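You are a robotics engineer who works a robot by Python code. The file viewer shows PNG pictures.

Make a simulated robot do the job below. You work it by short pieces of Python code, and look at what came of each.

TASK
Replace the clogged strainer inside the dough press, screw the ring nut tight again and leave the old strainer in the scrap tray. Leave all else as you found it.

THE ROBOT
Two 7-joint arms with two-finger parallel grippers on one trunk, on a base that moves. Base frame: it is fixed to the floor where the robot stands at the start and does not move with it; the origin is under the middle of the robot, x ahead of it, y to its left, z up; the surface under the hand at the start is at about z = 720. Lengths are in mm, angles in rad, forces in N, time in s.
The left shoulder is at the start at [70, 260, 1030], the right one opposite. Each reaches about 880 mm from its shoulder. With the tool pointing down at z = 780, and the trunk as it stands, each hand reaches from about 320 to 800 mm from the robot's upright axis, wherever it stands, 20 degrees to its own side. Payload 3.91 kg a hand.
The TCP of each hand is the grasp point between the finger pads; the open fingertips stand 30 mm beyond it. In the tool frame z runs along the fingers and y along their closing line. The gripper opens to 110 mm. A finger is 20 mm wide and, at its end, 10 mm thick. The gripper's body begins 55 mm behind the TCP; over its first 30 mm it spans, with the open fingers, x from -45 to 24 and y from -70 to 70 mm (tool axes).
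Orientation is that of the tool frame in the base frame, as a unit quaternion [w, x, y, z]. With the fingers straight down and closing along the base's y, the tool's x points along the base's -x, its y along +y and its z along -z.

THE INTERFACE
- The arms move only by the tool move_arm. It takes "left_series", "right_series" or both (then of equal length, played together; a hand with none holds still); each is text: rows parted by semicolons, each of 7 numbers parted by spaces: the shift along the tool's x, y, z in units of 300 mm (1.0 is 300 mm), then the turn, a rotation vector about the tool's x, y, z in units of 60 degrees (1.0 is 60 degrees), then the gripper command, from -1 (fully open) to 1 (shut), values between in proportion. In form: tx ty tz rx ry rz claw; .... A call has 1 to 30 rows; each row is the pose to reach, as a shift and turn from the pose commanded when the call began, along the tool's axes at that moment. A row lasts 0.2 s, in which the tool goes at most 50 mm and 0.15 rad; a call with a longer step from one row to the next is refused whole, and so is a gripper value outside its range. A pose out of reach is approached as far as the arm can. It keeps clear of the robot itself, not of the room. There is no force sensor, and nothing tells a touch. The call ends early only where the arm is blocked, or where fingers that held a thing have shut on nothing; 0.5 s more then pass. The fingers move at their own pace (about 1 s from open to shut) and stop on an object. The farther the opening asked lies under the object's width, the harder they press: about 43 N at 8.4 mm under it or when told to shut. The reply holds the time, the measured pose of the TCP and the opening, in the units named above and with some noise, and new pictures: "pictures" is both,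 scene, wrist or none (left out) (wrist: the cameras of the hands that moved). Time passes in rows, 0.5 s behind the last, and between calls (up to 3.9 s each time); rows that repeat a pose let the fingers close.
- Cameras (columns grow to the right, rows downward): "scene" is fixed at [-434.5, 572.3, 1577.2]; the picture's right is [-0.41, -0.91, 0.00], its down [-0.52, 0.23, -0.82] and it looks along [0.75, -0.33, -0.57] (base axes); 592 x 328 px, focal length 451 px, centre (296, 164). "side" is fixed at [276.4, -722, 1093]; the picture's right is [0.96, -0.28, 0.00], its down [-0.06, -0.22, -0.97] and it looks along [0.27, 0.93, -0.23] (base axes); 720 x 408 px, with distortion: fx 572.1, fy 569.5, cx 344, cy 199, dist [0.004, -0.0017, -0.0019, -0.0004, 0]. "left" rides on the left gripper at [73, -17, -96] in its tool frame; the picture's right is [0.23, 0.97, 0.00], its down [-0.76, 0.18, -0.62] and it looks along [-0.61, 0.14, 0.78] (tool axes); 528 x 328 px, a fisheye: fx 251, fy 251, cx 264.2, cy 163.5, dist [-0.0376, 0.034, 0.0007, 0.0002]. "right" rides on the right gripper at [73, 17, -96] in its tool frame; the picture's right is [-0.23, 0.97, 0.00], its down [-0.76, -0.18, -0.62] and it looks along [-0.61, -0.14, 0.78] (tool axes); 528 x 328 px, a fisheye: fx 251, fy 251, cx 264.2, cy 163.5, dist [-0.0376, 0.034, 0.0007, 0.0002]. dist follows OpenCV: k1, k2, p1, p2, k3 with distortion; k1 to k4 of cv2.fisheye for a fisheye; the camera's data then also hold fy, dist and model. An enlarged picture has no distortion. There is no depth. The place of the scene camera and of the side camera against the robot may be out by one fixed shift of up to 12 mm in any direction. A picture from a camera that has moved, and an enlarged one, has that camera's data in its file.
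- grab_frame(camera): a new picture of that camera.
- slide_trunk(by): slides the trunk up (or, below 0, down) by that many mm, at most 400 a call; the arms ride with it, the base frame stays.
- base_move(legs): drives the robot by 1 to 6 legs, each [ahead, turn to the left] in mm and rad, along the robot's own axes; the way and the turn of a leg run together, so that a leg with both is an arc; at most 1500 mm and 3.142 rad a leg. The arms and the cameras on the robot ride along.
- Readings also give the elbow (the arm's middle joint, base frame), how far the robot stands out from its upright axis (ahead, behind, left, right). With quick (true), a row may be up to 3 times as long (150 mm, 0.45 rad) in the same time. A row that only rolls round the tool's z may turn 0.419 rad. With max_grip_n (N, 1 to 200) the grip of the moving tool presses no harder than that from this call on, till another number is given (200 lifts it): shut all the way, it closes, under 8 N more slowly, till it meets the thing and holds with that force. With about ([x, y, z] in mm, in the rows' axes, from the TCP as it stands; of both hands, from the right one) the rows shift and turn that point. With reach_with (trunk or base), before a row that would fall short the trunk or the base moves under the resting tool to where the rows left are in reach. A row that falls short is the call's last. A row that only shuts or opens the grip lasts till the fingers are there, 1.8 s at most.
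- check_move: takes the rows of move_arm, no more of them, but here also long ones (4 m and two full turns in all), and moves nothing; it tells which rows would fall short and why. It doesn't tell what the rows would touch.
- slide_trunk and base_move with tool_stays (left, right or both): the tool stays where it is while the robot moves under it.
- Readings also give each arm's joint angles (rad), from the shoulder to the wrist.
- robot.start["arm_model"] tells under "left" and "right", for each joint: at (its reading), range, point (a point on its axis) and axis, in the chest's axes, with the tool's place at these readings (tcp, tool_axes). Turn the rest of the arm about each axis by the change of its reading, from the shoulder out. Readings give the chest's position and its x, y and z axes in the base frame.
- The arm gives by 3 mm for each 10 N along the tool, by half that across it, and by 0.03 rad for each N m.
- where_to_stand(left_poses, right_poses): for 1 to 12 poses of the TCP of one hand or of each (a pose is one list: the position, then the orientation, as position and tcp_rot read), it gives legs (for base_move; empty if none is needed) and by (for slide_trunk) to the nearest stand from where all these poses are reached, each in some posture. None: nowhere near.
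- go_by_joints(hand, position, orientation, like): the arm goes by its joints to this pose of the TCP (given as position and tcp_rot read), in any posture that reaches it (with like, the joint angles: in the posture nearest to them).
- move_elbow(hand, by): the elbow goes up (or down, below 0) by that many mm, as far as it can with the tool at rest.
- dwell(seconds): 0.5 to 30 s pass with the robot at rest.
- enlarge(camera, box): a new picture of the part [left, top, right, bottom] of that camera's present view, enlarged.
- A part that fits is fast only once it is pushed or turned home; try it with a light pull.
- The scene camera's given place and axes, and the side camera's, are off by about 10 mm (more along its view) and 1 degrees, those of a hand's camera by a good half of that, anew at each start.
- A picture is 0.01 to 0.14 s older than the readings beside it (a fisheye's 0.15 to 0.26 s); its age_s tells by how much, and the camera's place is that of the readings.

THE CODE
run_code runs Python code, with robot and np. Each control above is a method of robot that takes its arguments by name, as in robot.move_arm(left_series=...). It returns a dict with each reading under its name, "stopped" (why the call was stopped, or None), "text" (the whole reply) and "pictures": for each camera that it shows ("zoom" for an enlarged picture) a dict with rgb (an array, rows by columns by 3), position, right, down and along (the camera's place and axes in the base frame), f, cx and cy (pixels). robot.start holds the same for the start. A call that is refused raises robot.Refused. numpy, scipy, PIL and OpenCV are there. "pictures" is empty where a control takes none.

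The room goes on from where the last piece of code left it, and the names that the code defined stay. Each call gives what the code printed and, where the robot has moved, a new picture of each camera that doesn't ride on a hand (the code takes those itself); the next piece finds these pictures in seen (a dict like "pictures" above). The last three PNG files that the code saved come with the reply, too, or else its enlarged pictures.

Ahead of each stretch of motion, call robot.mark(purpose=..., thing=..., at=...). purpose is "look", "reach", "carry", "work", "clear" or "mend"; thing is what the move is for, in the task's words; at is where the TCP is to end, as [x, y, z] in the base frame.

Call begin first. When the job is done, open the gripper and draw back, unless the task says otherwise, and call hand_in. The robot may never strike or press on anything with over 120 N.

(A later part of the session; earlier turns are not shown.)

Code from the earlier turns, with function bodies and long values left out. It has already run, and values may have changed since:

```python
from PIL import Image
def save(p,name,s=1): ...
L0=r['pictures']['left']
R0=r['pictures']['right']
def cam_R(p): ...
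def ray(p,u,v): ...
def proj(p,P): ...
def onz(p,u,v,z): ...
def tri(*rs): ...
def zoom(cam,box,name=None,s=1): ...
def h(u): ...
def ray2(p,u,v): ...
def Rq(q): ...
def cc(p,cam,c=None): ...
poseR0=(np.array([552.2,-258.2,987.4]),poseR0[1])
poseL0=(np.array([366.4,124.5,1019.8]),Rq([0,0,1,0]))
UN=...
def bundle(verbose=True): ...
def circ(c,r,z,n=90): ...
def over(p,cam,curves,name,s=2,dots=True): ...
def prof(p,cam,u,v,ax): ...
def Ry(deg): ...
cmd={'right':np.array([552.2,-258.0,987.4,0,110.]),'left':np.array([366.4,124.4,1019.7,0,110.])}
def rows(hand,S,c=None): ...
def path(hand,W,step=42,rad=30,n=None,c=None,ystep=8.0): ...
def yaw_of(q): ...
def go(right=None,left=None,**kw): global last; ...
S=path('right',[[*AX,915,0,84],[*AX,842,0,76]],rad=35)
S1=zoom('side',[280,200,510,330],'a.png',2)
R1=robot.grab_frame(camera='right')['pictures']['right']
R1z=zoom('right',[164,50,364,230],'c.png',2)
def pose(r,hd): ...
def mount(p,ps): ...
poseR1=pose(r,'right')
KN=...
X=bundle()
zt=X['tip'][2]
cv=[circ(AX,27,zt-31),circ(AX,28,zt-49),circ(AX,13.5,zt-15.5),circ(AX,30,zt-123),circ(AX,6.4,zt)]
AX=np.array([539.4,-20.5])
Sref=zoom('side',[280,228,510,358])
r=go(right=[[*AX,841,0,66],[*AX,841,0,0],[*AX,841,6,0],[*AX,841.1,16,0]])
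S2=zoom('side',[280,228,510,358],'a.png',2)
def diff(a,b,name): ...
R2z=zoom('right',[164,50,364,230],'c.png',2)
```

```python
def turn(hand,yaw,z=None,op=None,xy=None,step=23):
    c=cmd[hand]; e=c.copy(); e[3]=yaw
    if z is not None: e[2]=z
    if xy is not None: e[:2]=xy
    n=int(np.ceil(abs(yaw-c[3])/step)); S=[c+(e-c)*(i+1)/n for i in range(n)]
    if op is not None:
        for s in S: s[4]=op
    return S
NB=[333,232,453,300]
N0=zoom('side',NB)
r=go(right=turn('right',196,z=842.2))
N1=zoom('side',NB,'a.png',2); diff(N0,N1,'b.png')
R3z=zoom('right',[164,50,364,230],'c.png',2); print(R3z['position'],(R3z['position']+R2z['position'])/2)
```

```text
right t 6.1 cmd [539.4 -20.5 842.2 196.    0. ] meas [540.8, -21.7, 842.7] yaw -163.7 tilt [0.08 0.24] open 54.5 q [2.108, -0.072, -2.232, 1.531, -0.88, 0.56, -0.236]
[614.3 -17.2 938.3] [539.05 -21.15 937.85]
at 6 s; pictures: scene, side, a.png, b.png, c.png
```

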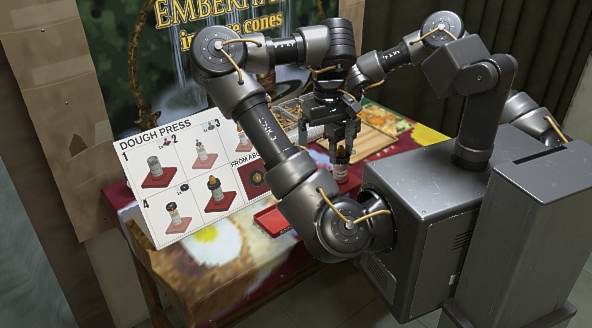

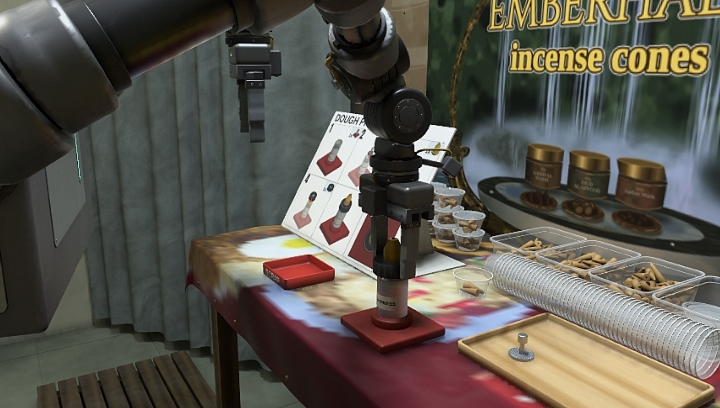

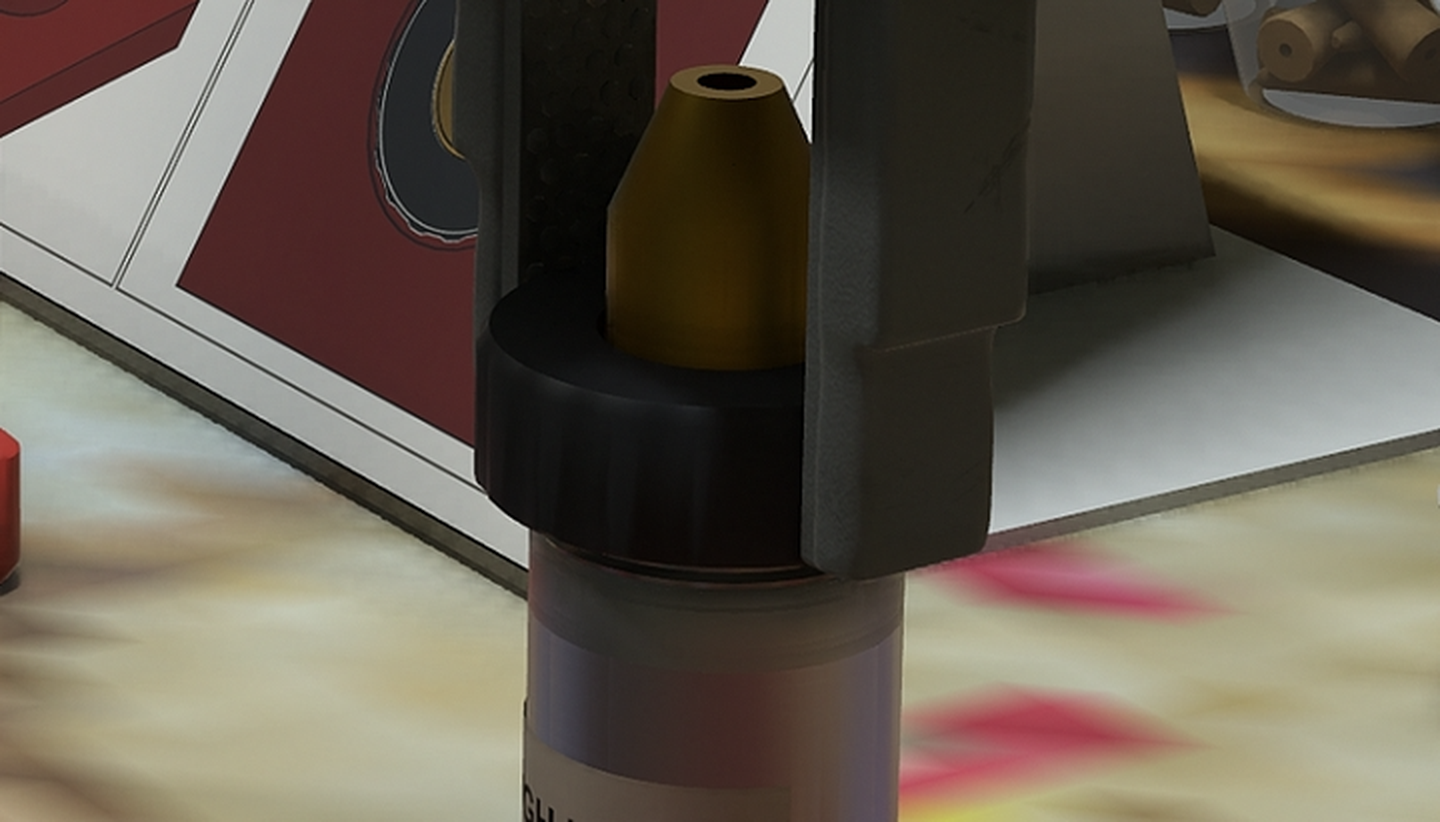

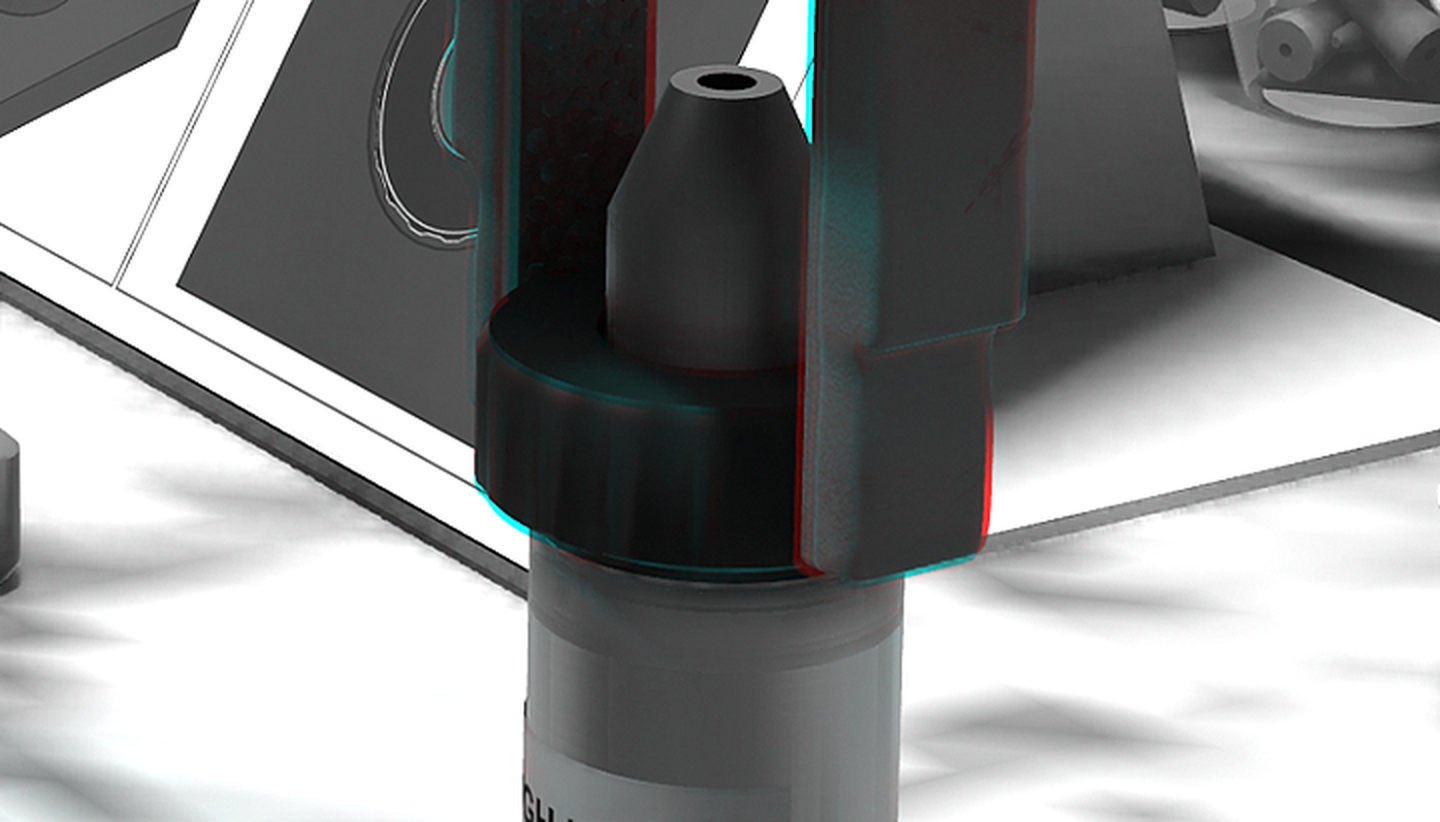

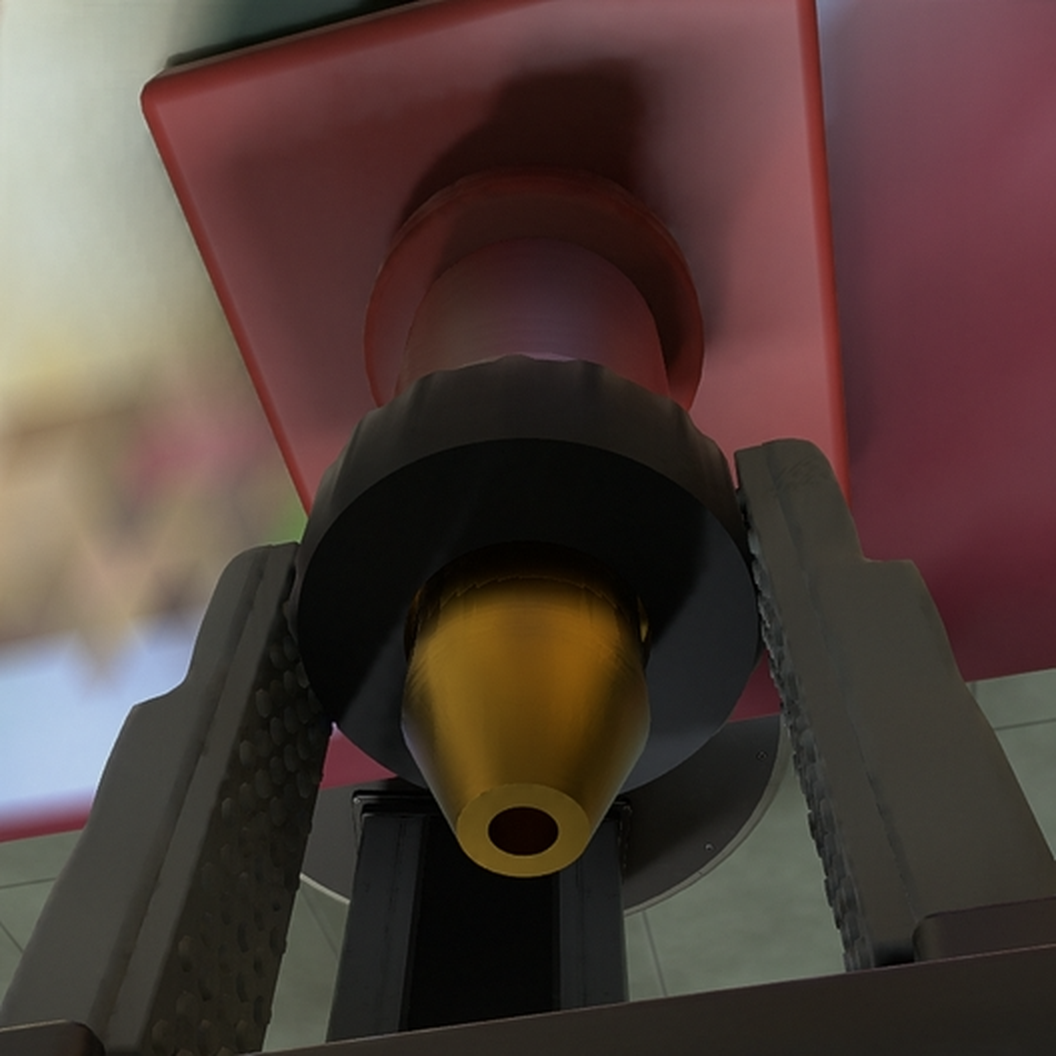

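```python
AX=np.array([539.2,-21.0])
r=go(right=turn('right',350,z=845.0,xy=AX))
N2=zoom('side',NB,'a.png',2); diff(N0,N2,'b.png')
R4z=zoom('right',[164,50,364,230],'c.png',2); print(R4z['position'])
```

```text
right t 8.0 cmd [539.2 -21.  845.  350.    0. ] meas [539.7, -21.1, 843.0] yaw -9.8 tilt [-0.24 -0.09] open 54.5 q [2.182, -0.126, -2.374, 1.555, -0.688, 0.621, -2.831]
[469.3   8.7 939.5]
at 8 s; pictures: scene, side, a.png, b.png, c.png
```

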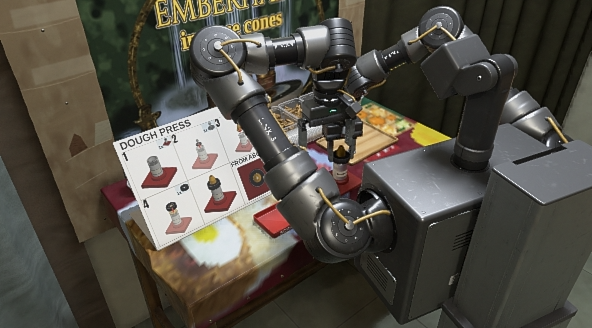

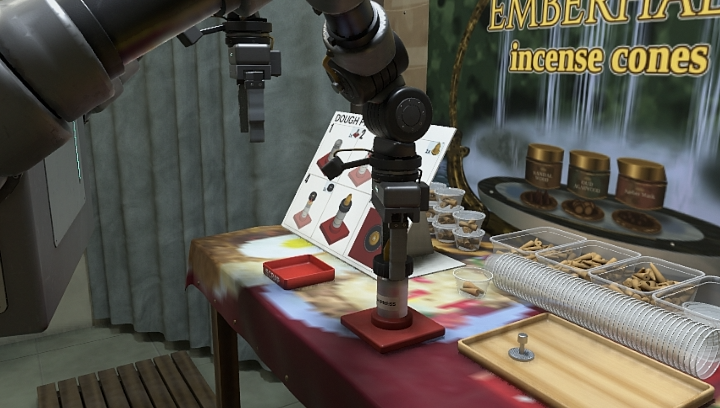

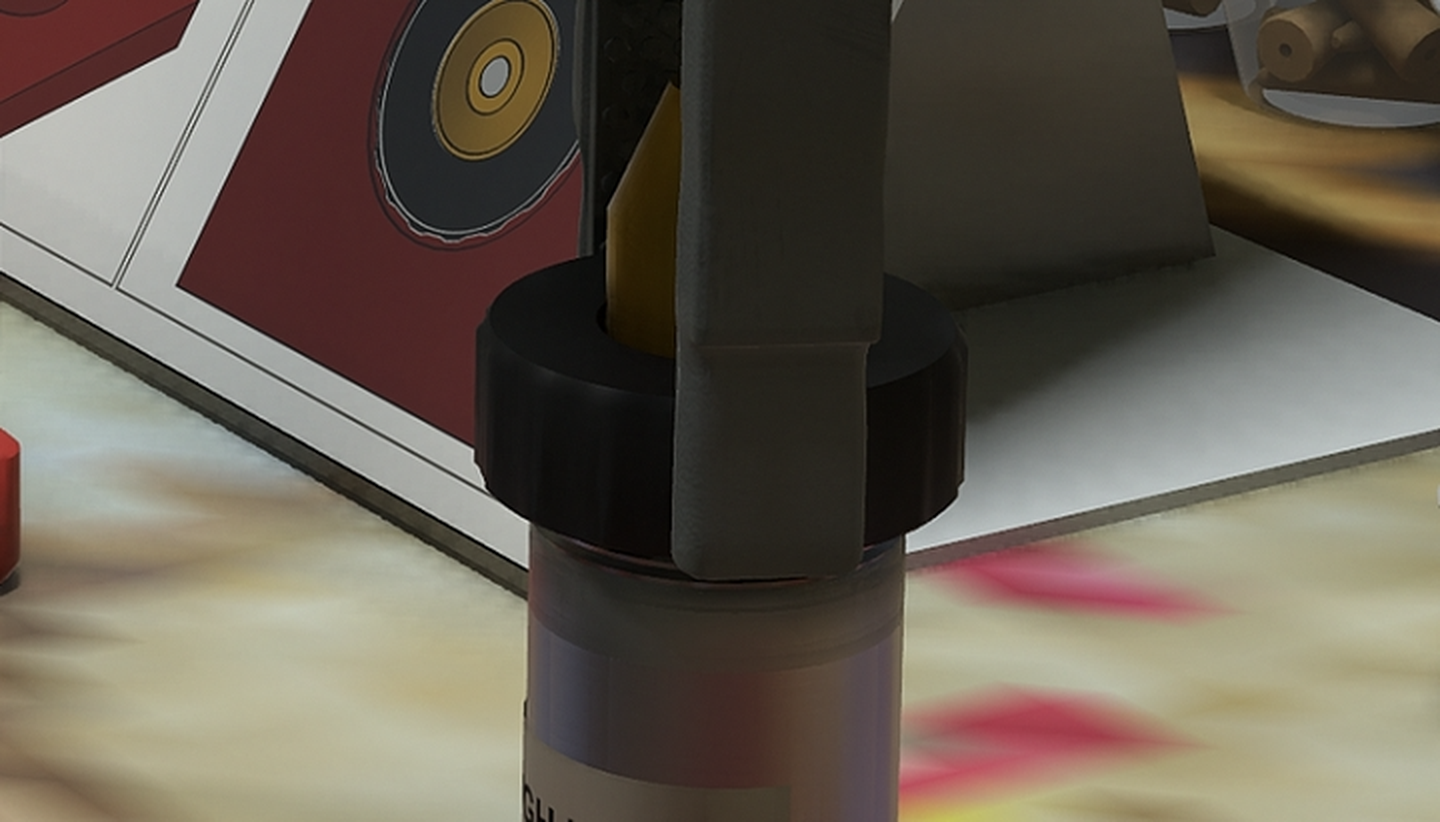

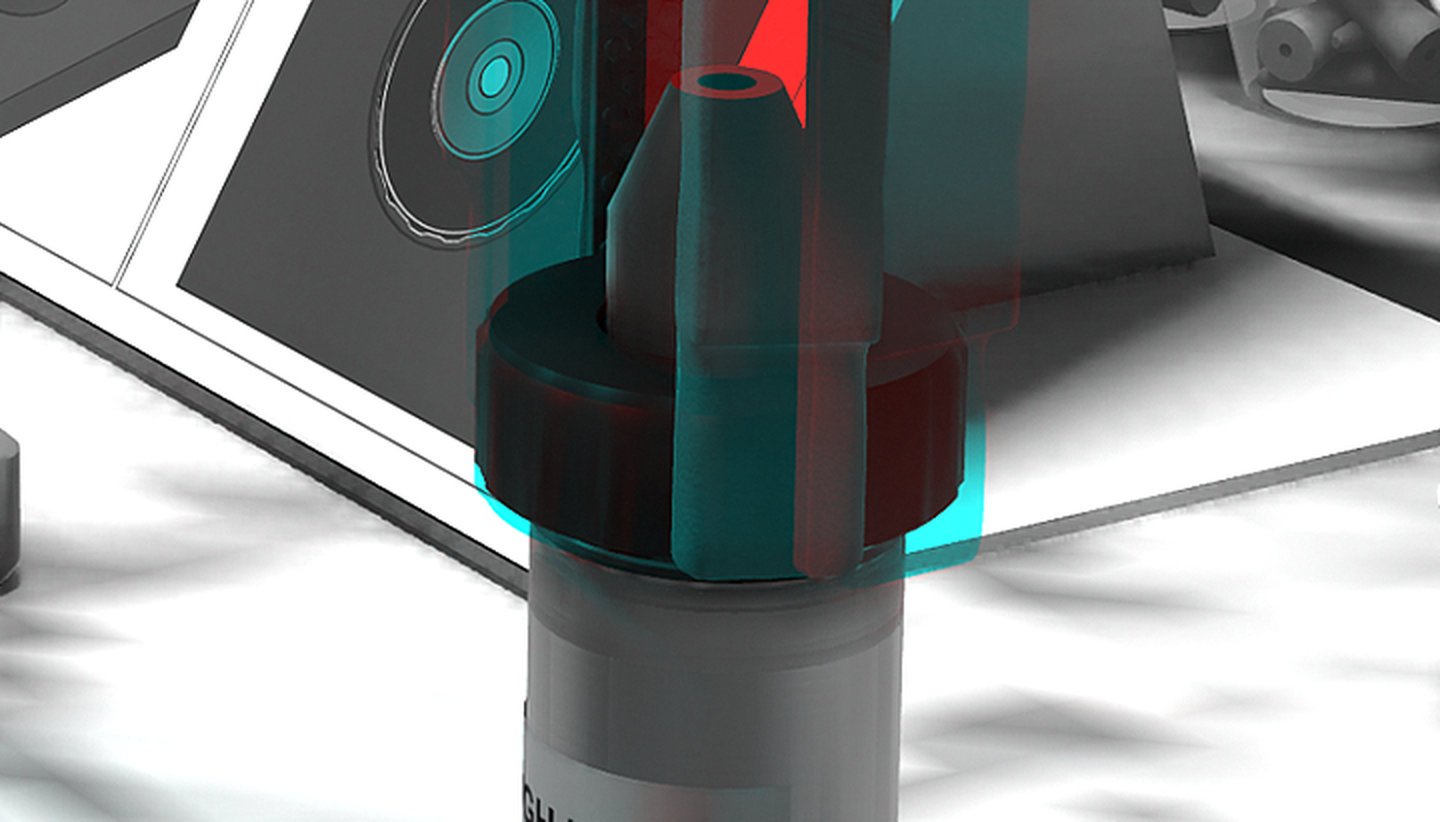

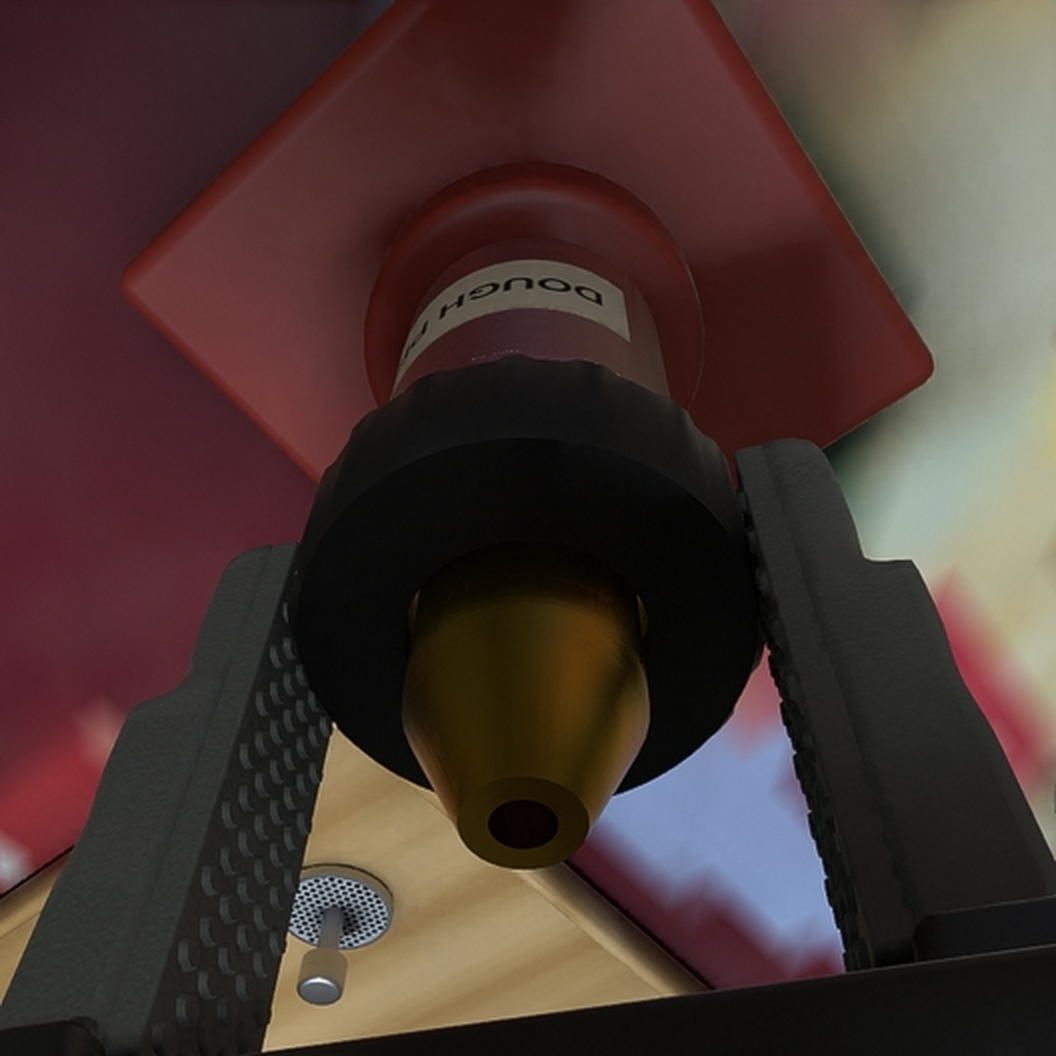

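```python
def grip(hand,op):
    c=cmd[hand].copy(); c[4]=op; return [c]
def seq(hand,*parts):
    keep=cmd[hand].copy(); S=[]
    for f in parts:
        S+=list(f()); cmd[hand]=np.array(S[-1],float)
    cmd[hand]=keep; return S
H='right'
r=go(right=seq(H,lambda:grip(H,68),lambda:turn(H,10,z=843.0),lambda:grip(H,0)))
p=robot.grab_frame(camera='right')['pictures']['right']; print(p['position'])
r=go(right=turn(H,350,z=847.0))
N3=zoom('side',NB,'a.png',2); diff(N2,N3,'b.png')
R5z=zoom('right',[164,50,364,230],'c.png',2); print(R5z['position'])
```

```text
right t 13.3 cmd [539.2 -21.  843.   10.    0. ] meas [540.1, -21.5, 842.9] yaw 9.9 tilt [-0.1  -0.12] open 56.0 q [1.936, -0.003, -1.922, 1.447, -1.269, 0.405, 2.847]
[464.5 -15.5 937.4]
right t 16.7 cmd [539.2 -21.  847.  350.    0. ] meas [538.8, -20.9, 844.6] yaw -10.0 tilt [-0.12 -0.1 ] open 56.0 q [2.157, -0.106, -2.321, 1.546, -0.764, 0.602, -2.864]
[471.    8.5 939.5]
at 17 s; pictures: scene, side, a.png, b.png, c.png
```

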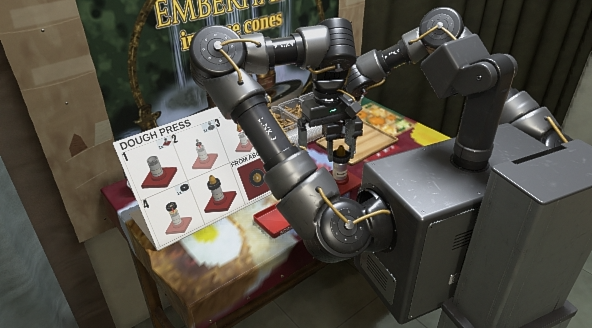

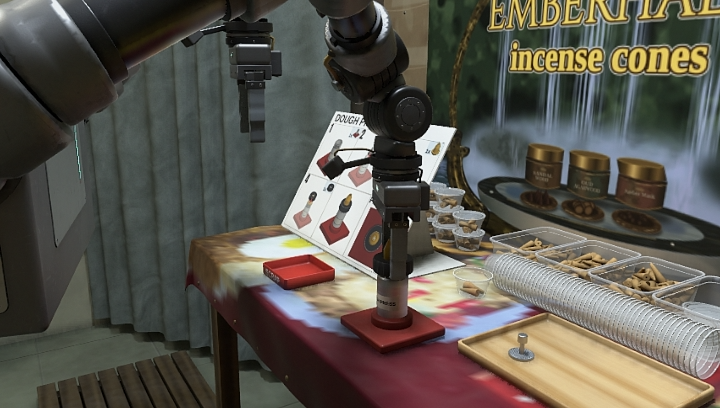

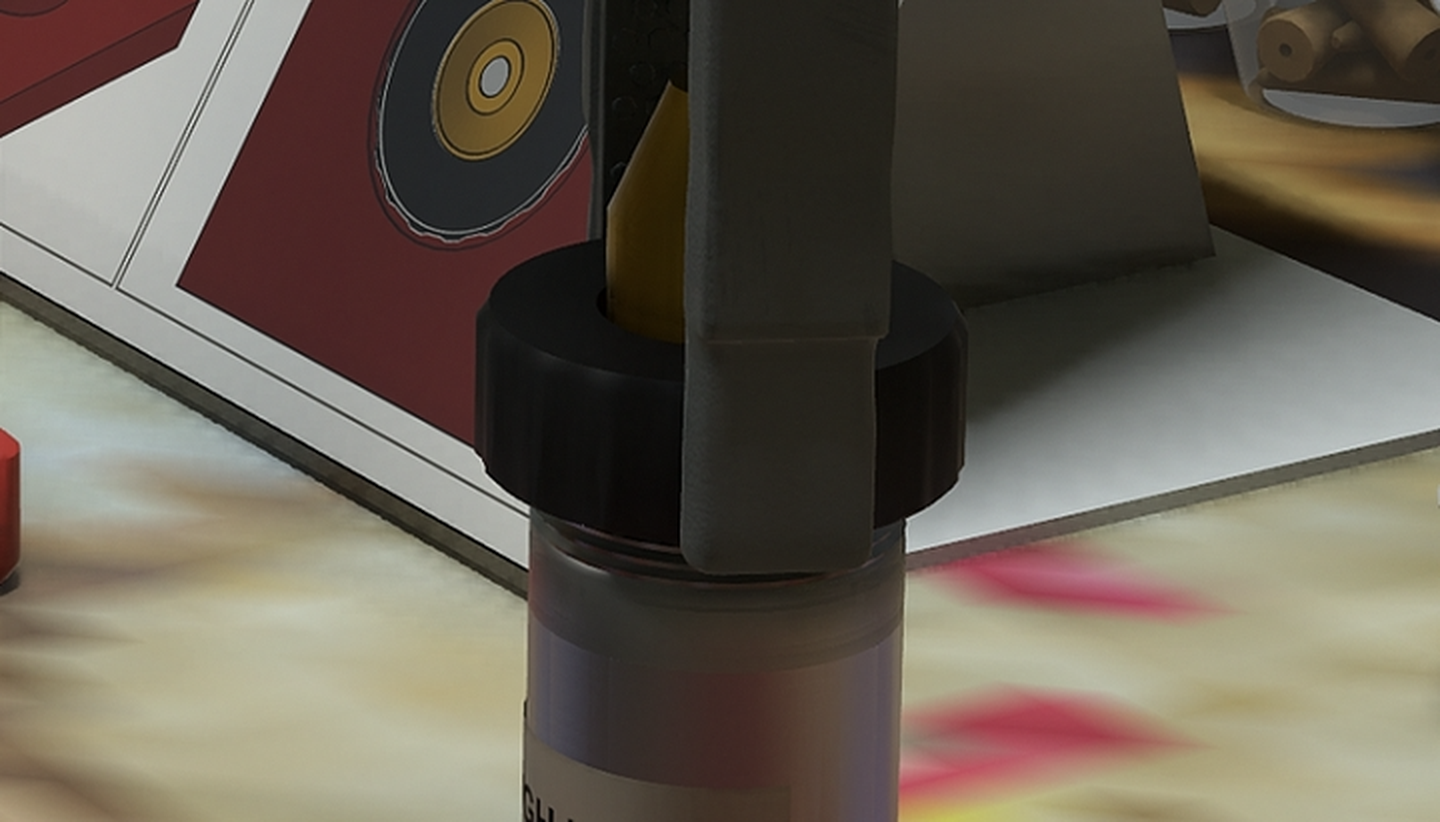

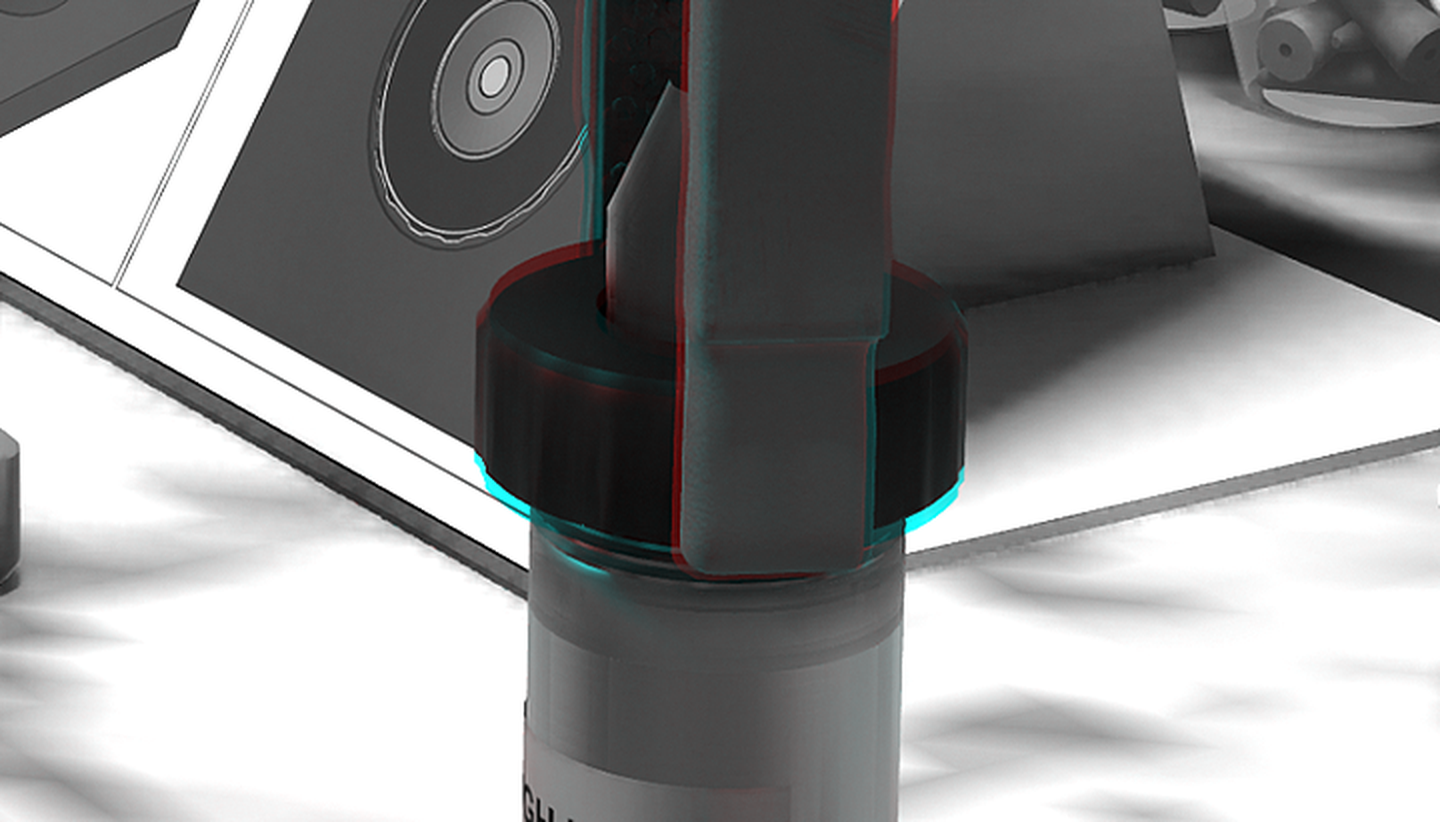

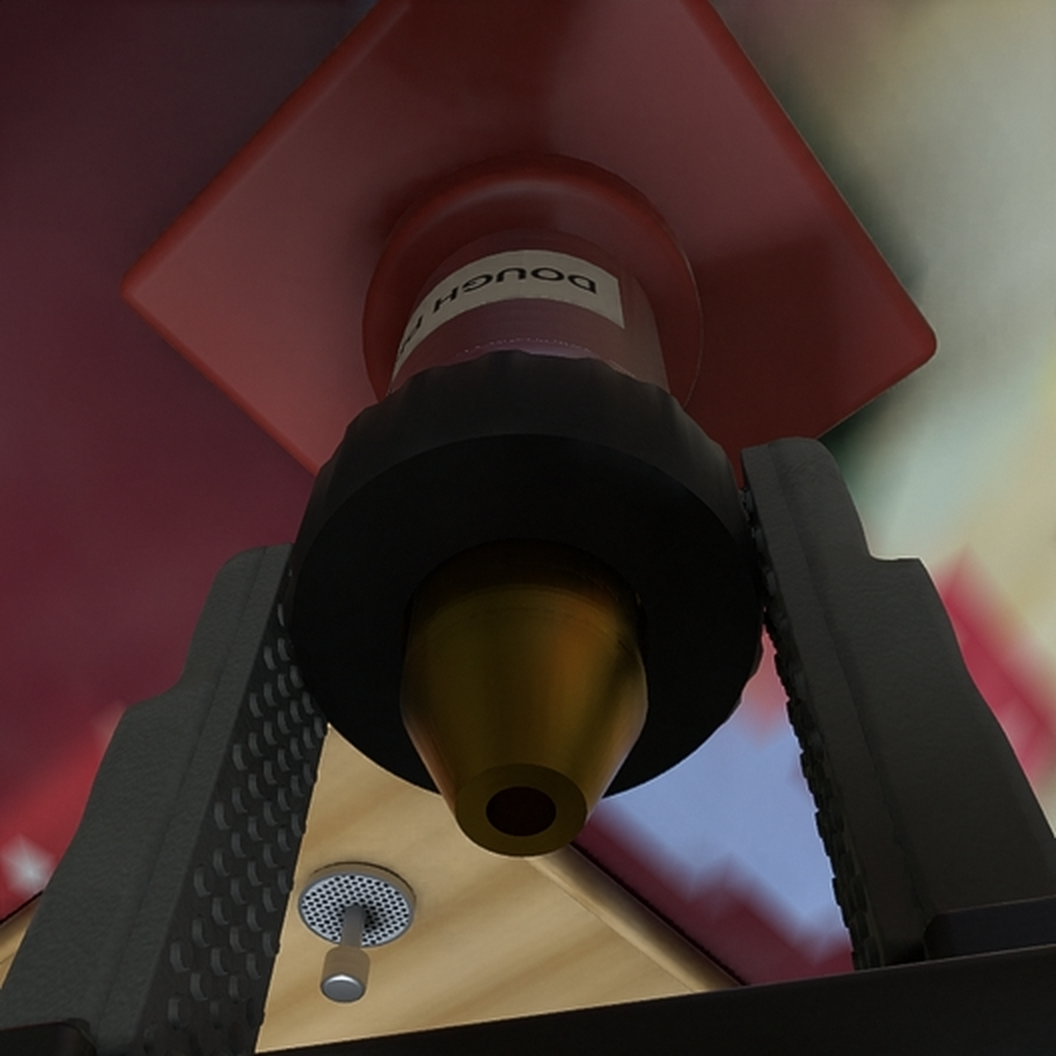

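```python
r=go(right=seq(H,lambda:grip(H,68),lambda:turn(H,10,z=845.5),lambda:grip(H,0)))
p=robot.grab_frame(camera='right')['pictures']['right']; print(p['position'])
r=go(right=turn(H,350,z=850.0))
N4=zoom('side',NB,'a.png',2); diff(N3,N4,'b.png')
R6z=zoom('right',[164,50,364,230],'c.png',2); print(R6z['position'])
```

```text
right t 21.6 cmd [539.2 -21.  845.5  10.    0. ] meas [539.8, -21.1, 843.7] yaw 9.6 tilt [-0.09 -0.35] open 55.9 q [1.934, -0.005, -1.906, 1.445, -1.292, 0.401, 2.845]
[464.4 -15.4 939.9]
right t 25.1 cmd [539.2 -21.  850.  350.    0. ] meas [538.8, -20.3, 846.1] yaw -9.8 tilt [-0.16 -0.56] open 55.9 q [2.189, -0.127, -2.367, 1.553, -0.702, 0.628, -2.833]
[469.5   9.3 942.6]
at 25 s; pictures: scene, side, a.png, b.png, c.png
```

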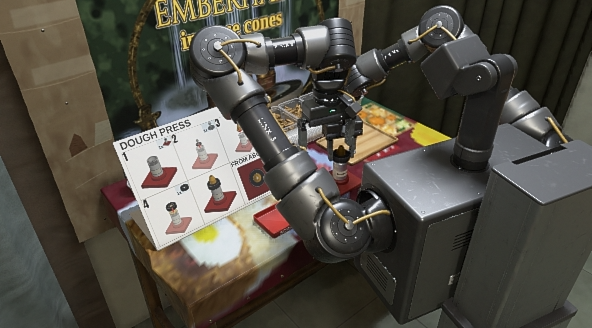

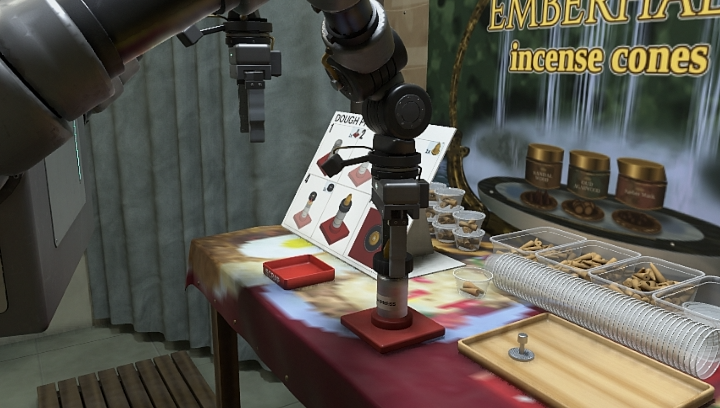

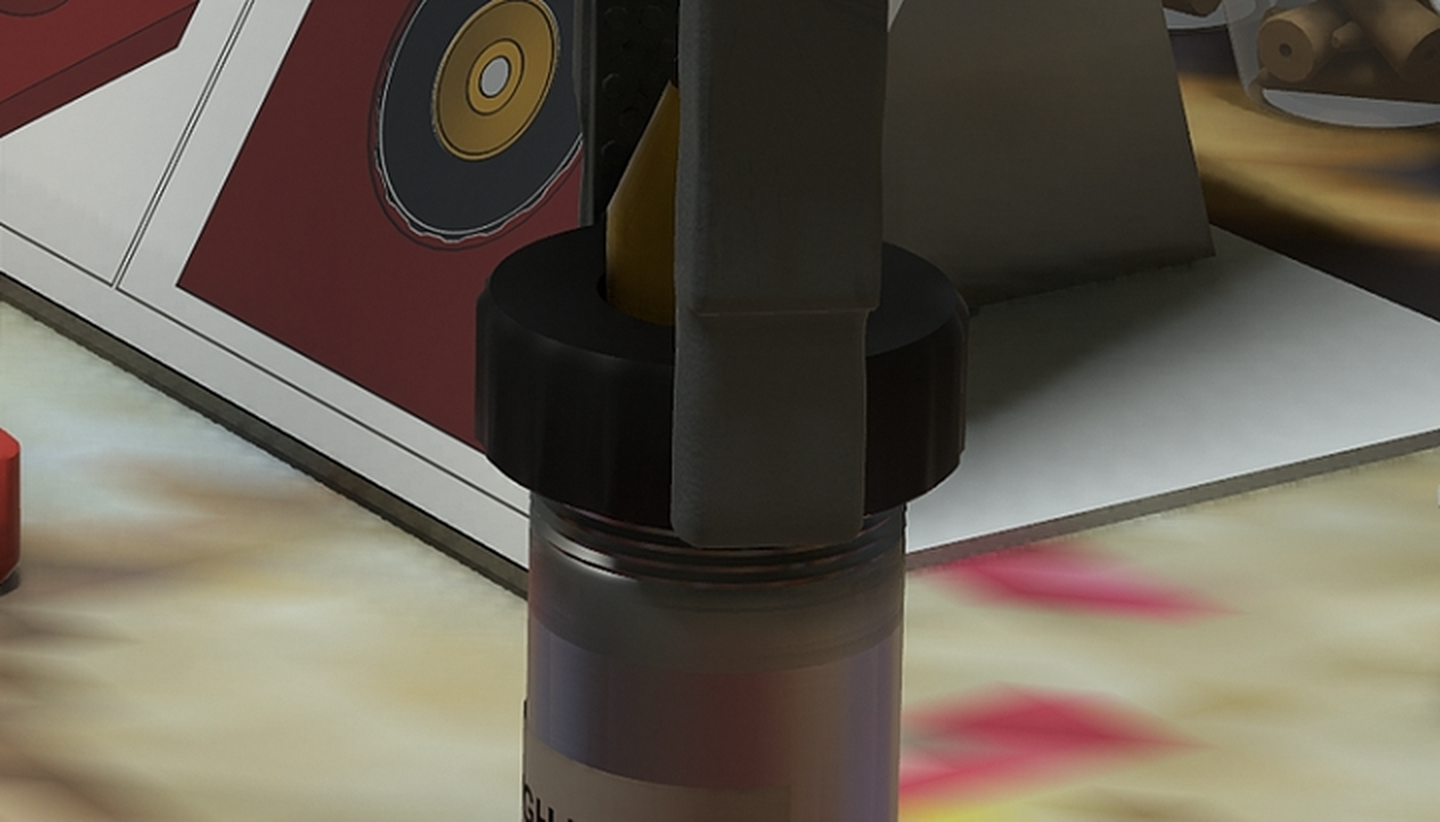

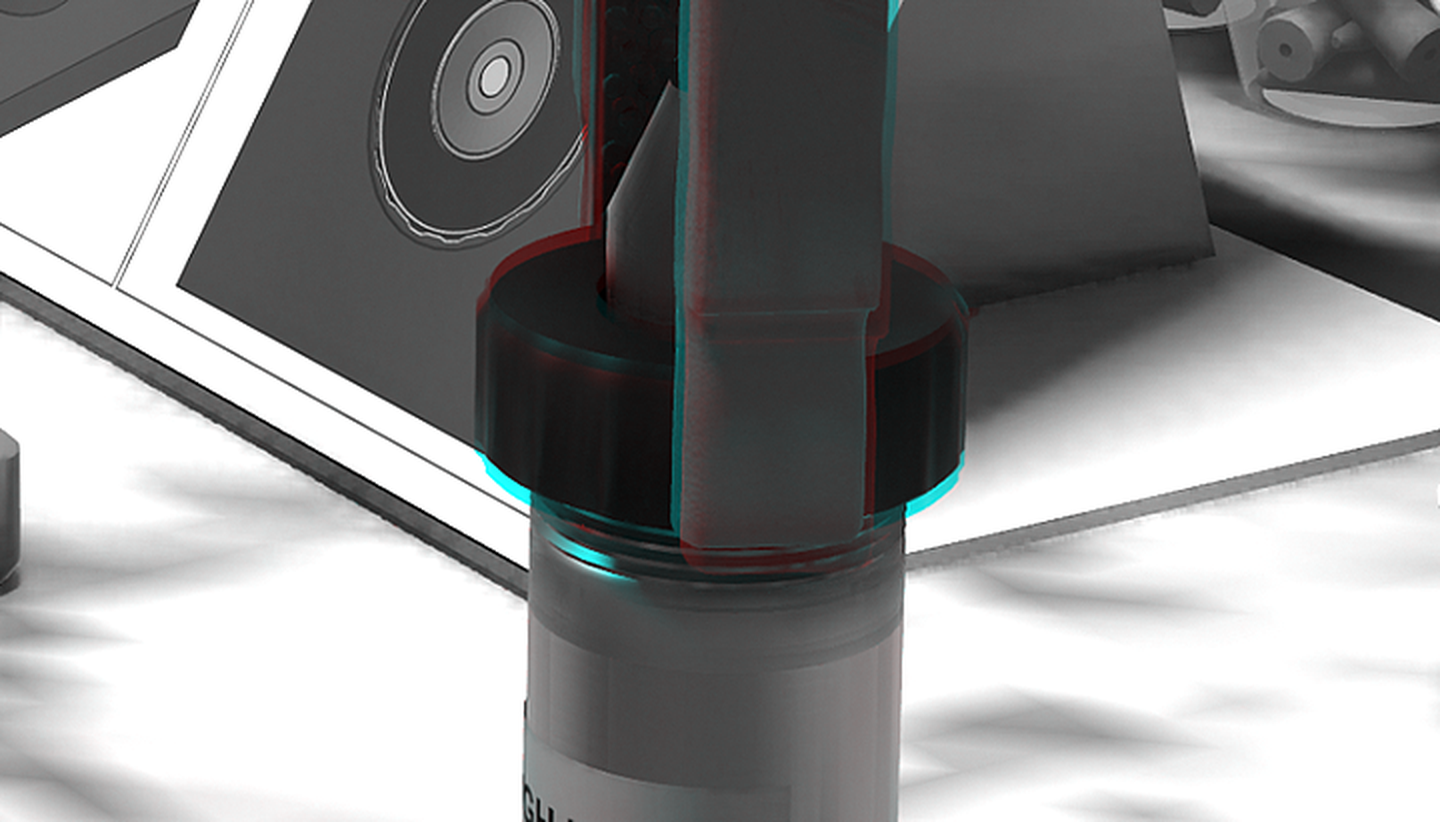

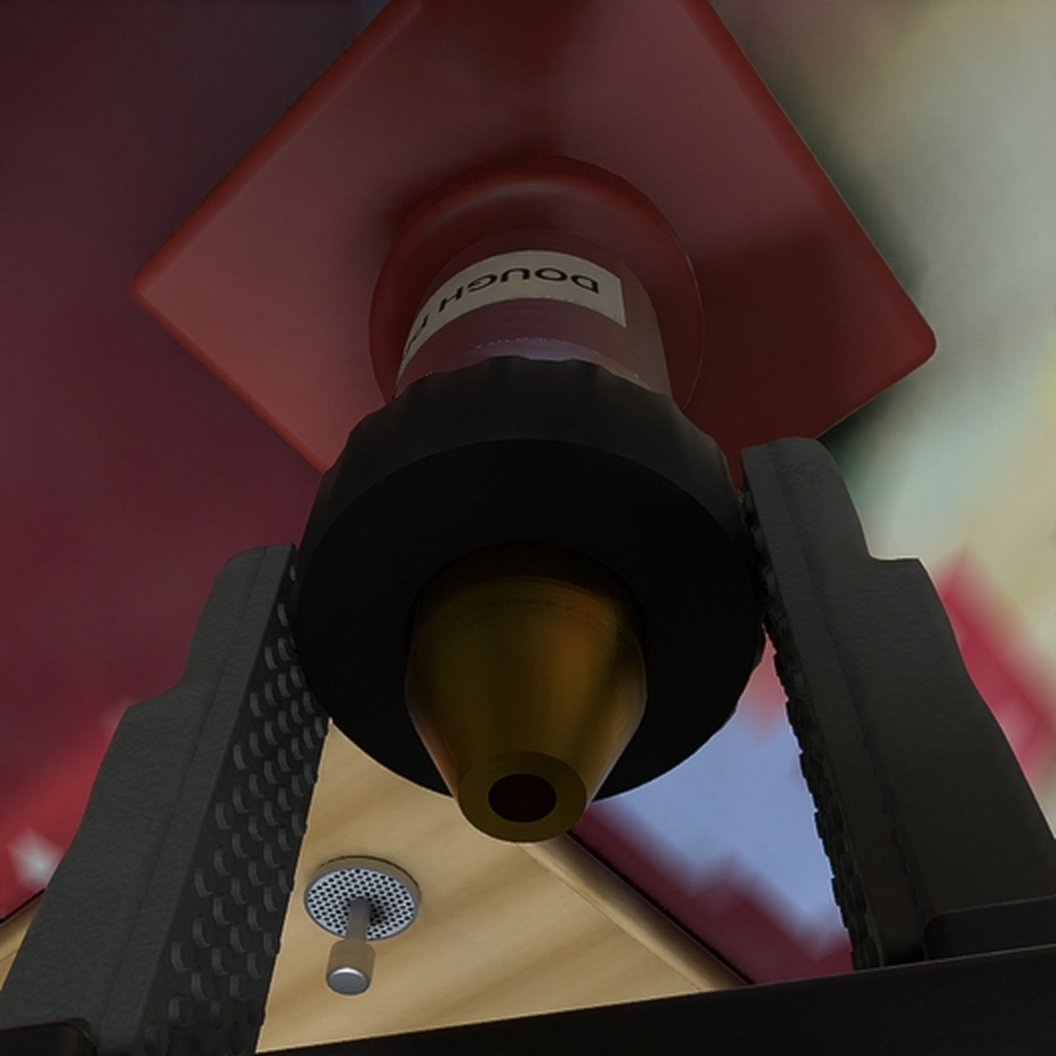

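```python
def camz(hd='right'): return robot.grab_frame(camera=hd)['pictures'][hd]['position'][2]
r=go(right=seq(H,lambda:grip(H,68),lambda:turn(H,10,z=847.5),lambda:grip(H,0)))
z0=camz()
r=go(right=turn(H,170,z=851.5)); z1=camz(); print(z0,z1)
if z1-z0<2.6:
    r=go(right=turn(H,350,z=852.5)); print(camz())
N5=zoom('side',NB,'a.png',2); diff(N4,N5,'b.png')
R7z=zoom('right',[164,50,364,230],'c.png',2); print(R7z['position'])
```

```text
right t 29.9 cmd [539.2 -21.  847.5  10.    0. ] meas [540.0, -22.2, 846.0] yaw 9.9 tilt [ 0.02 -0.23] open 54.5 q [1.951, -0.003, -1.929, 1.449, -1.264, 0.421, 2.848]
right t 31.8 cmd [539.2 -21.  851.5 170.    0. ] meas [540.1, -19.9, 850.9] yaw 170.2 tilt [ 0.1  -0.12] open 54.5 q [2.131, -0.079, -2.239, 1.527, -0.876, 0.588, 0.222]
942.3 947.1
[607.9 -48.8 947.1]
at 32 s; pictures: scene, side, a.png, b.png, c.png
```

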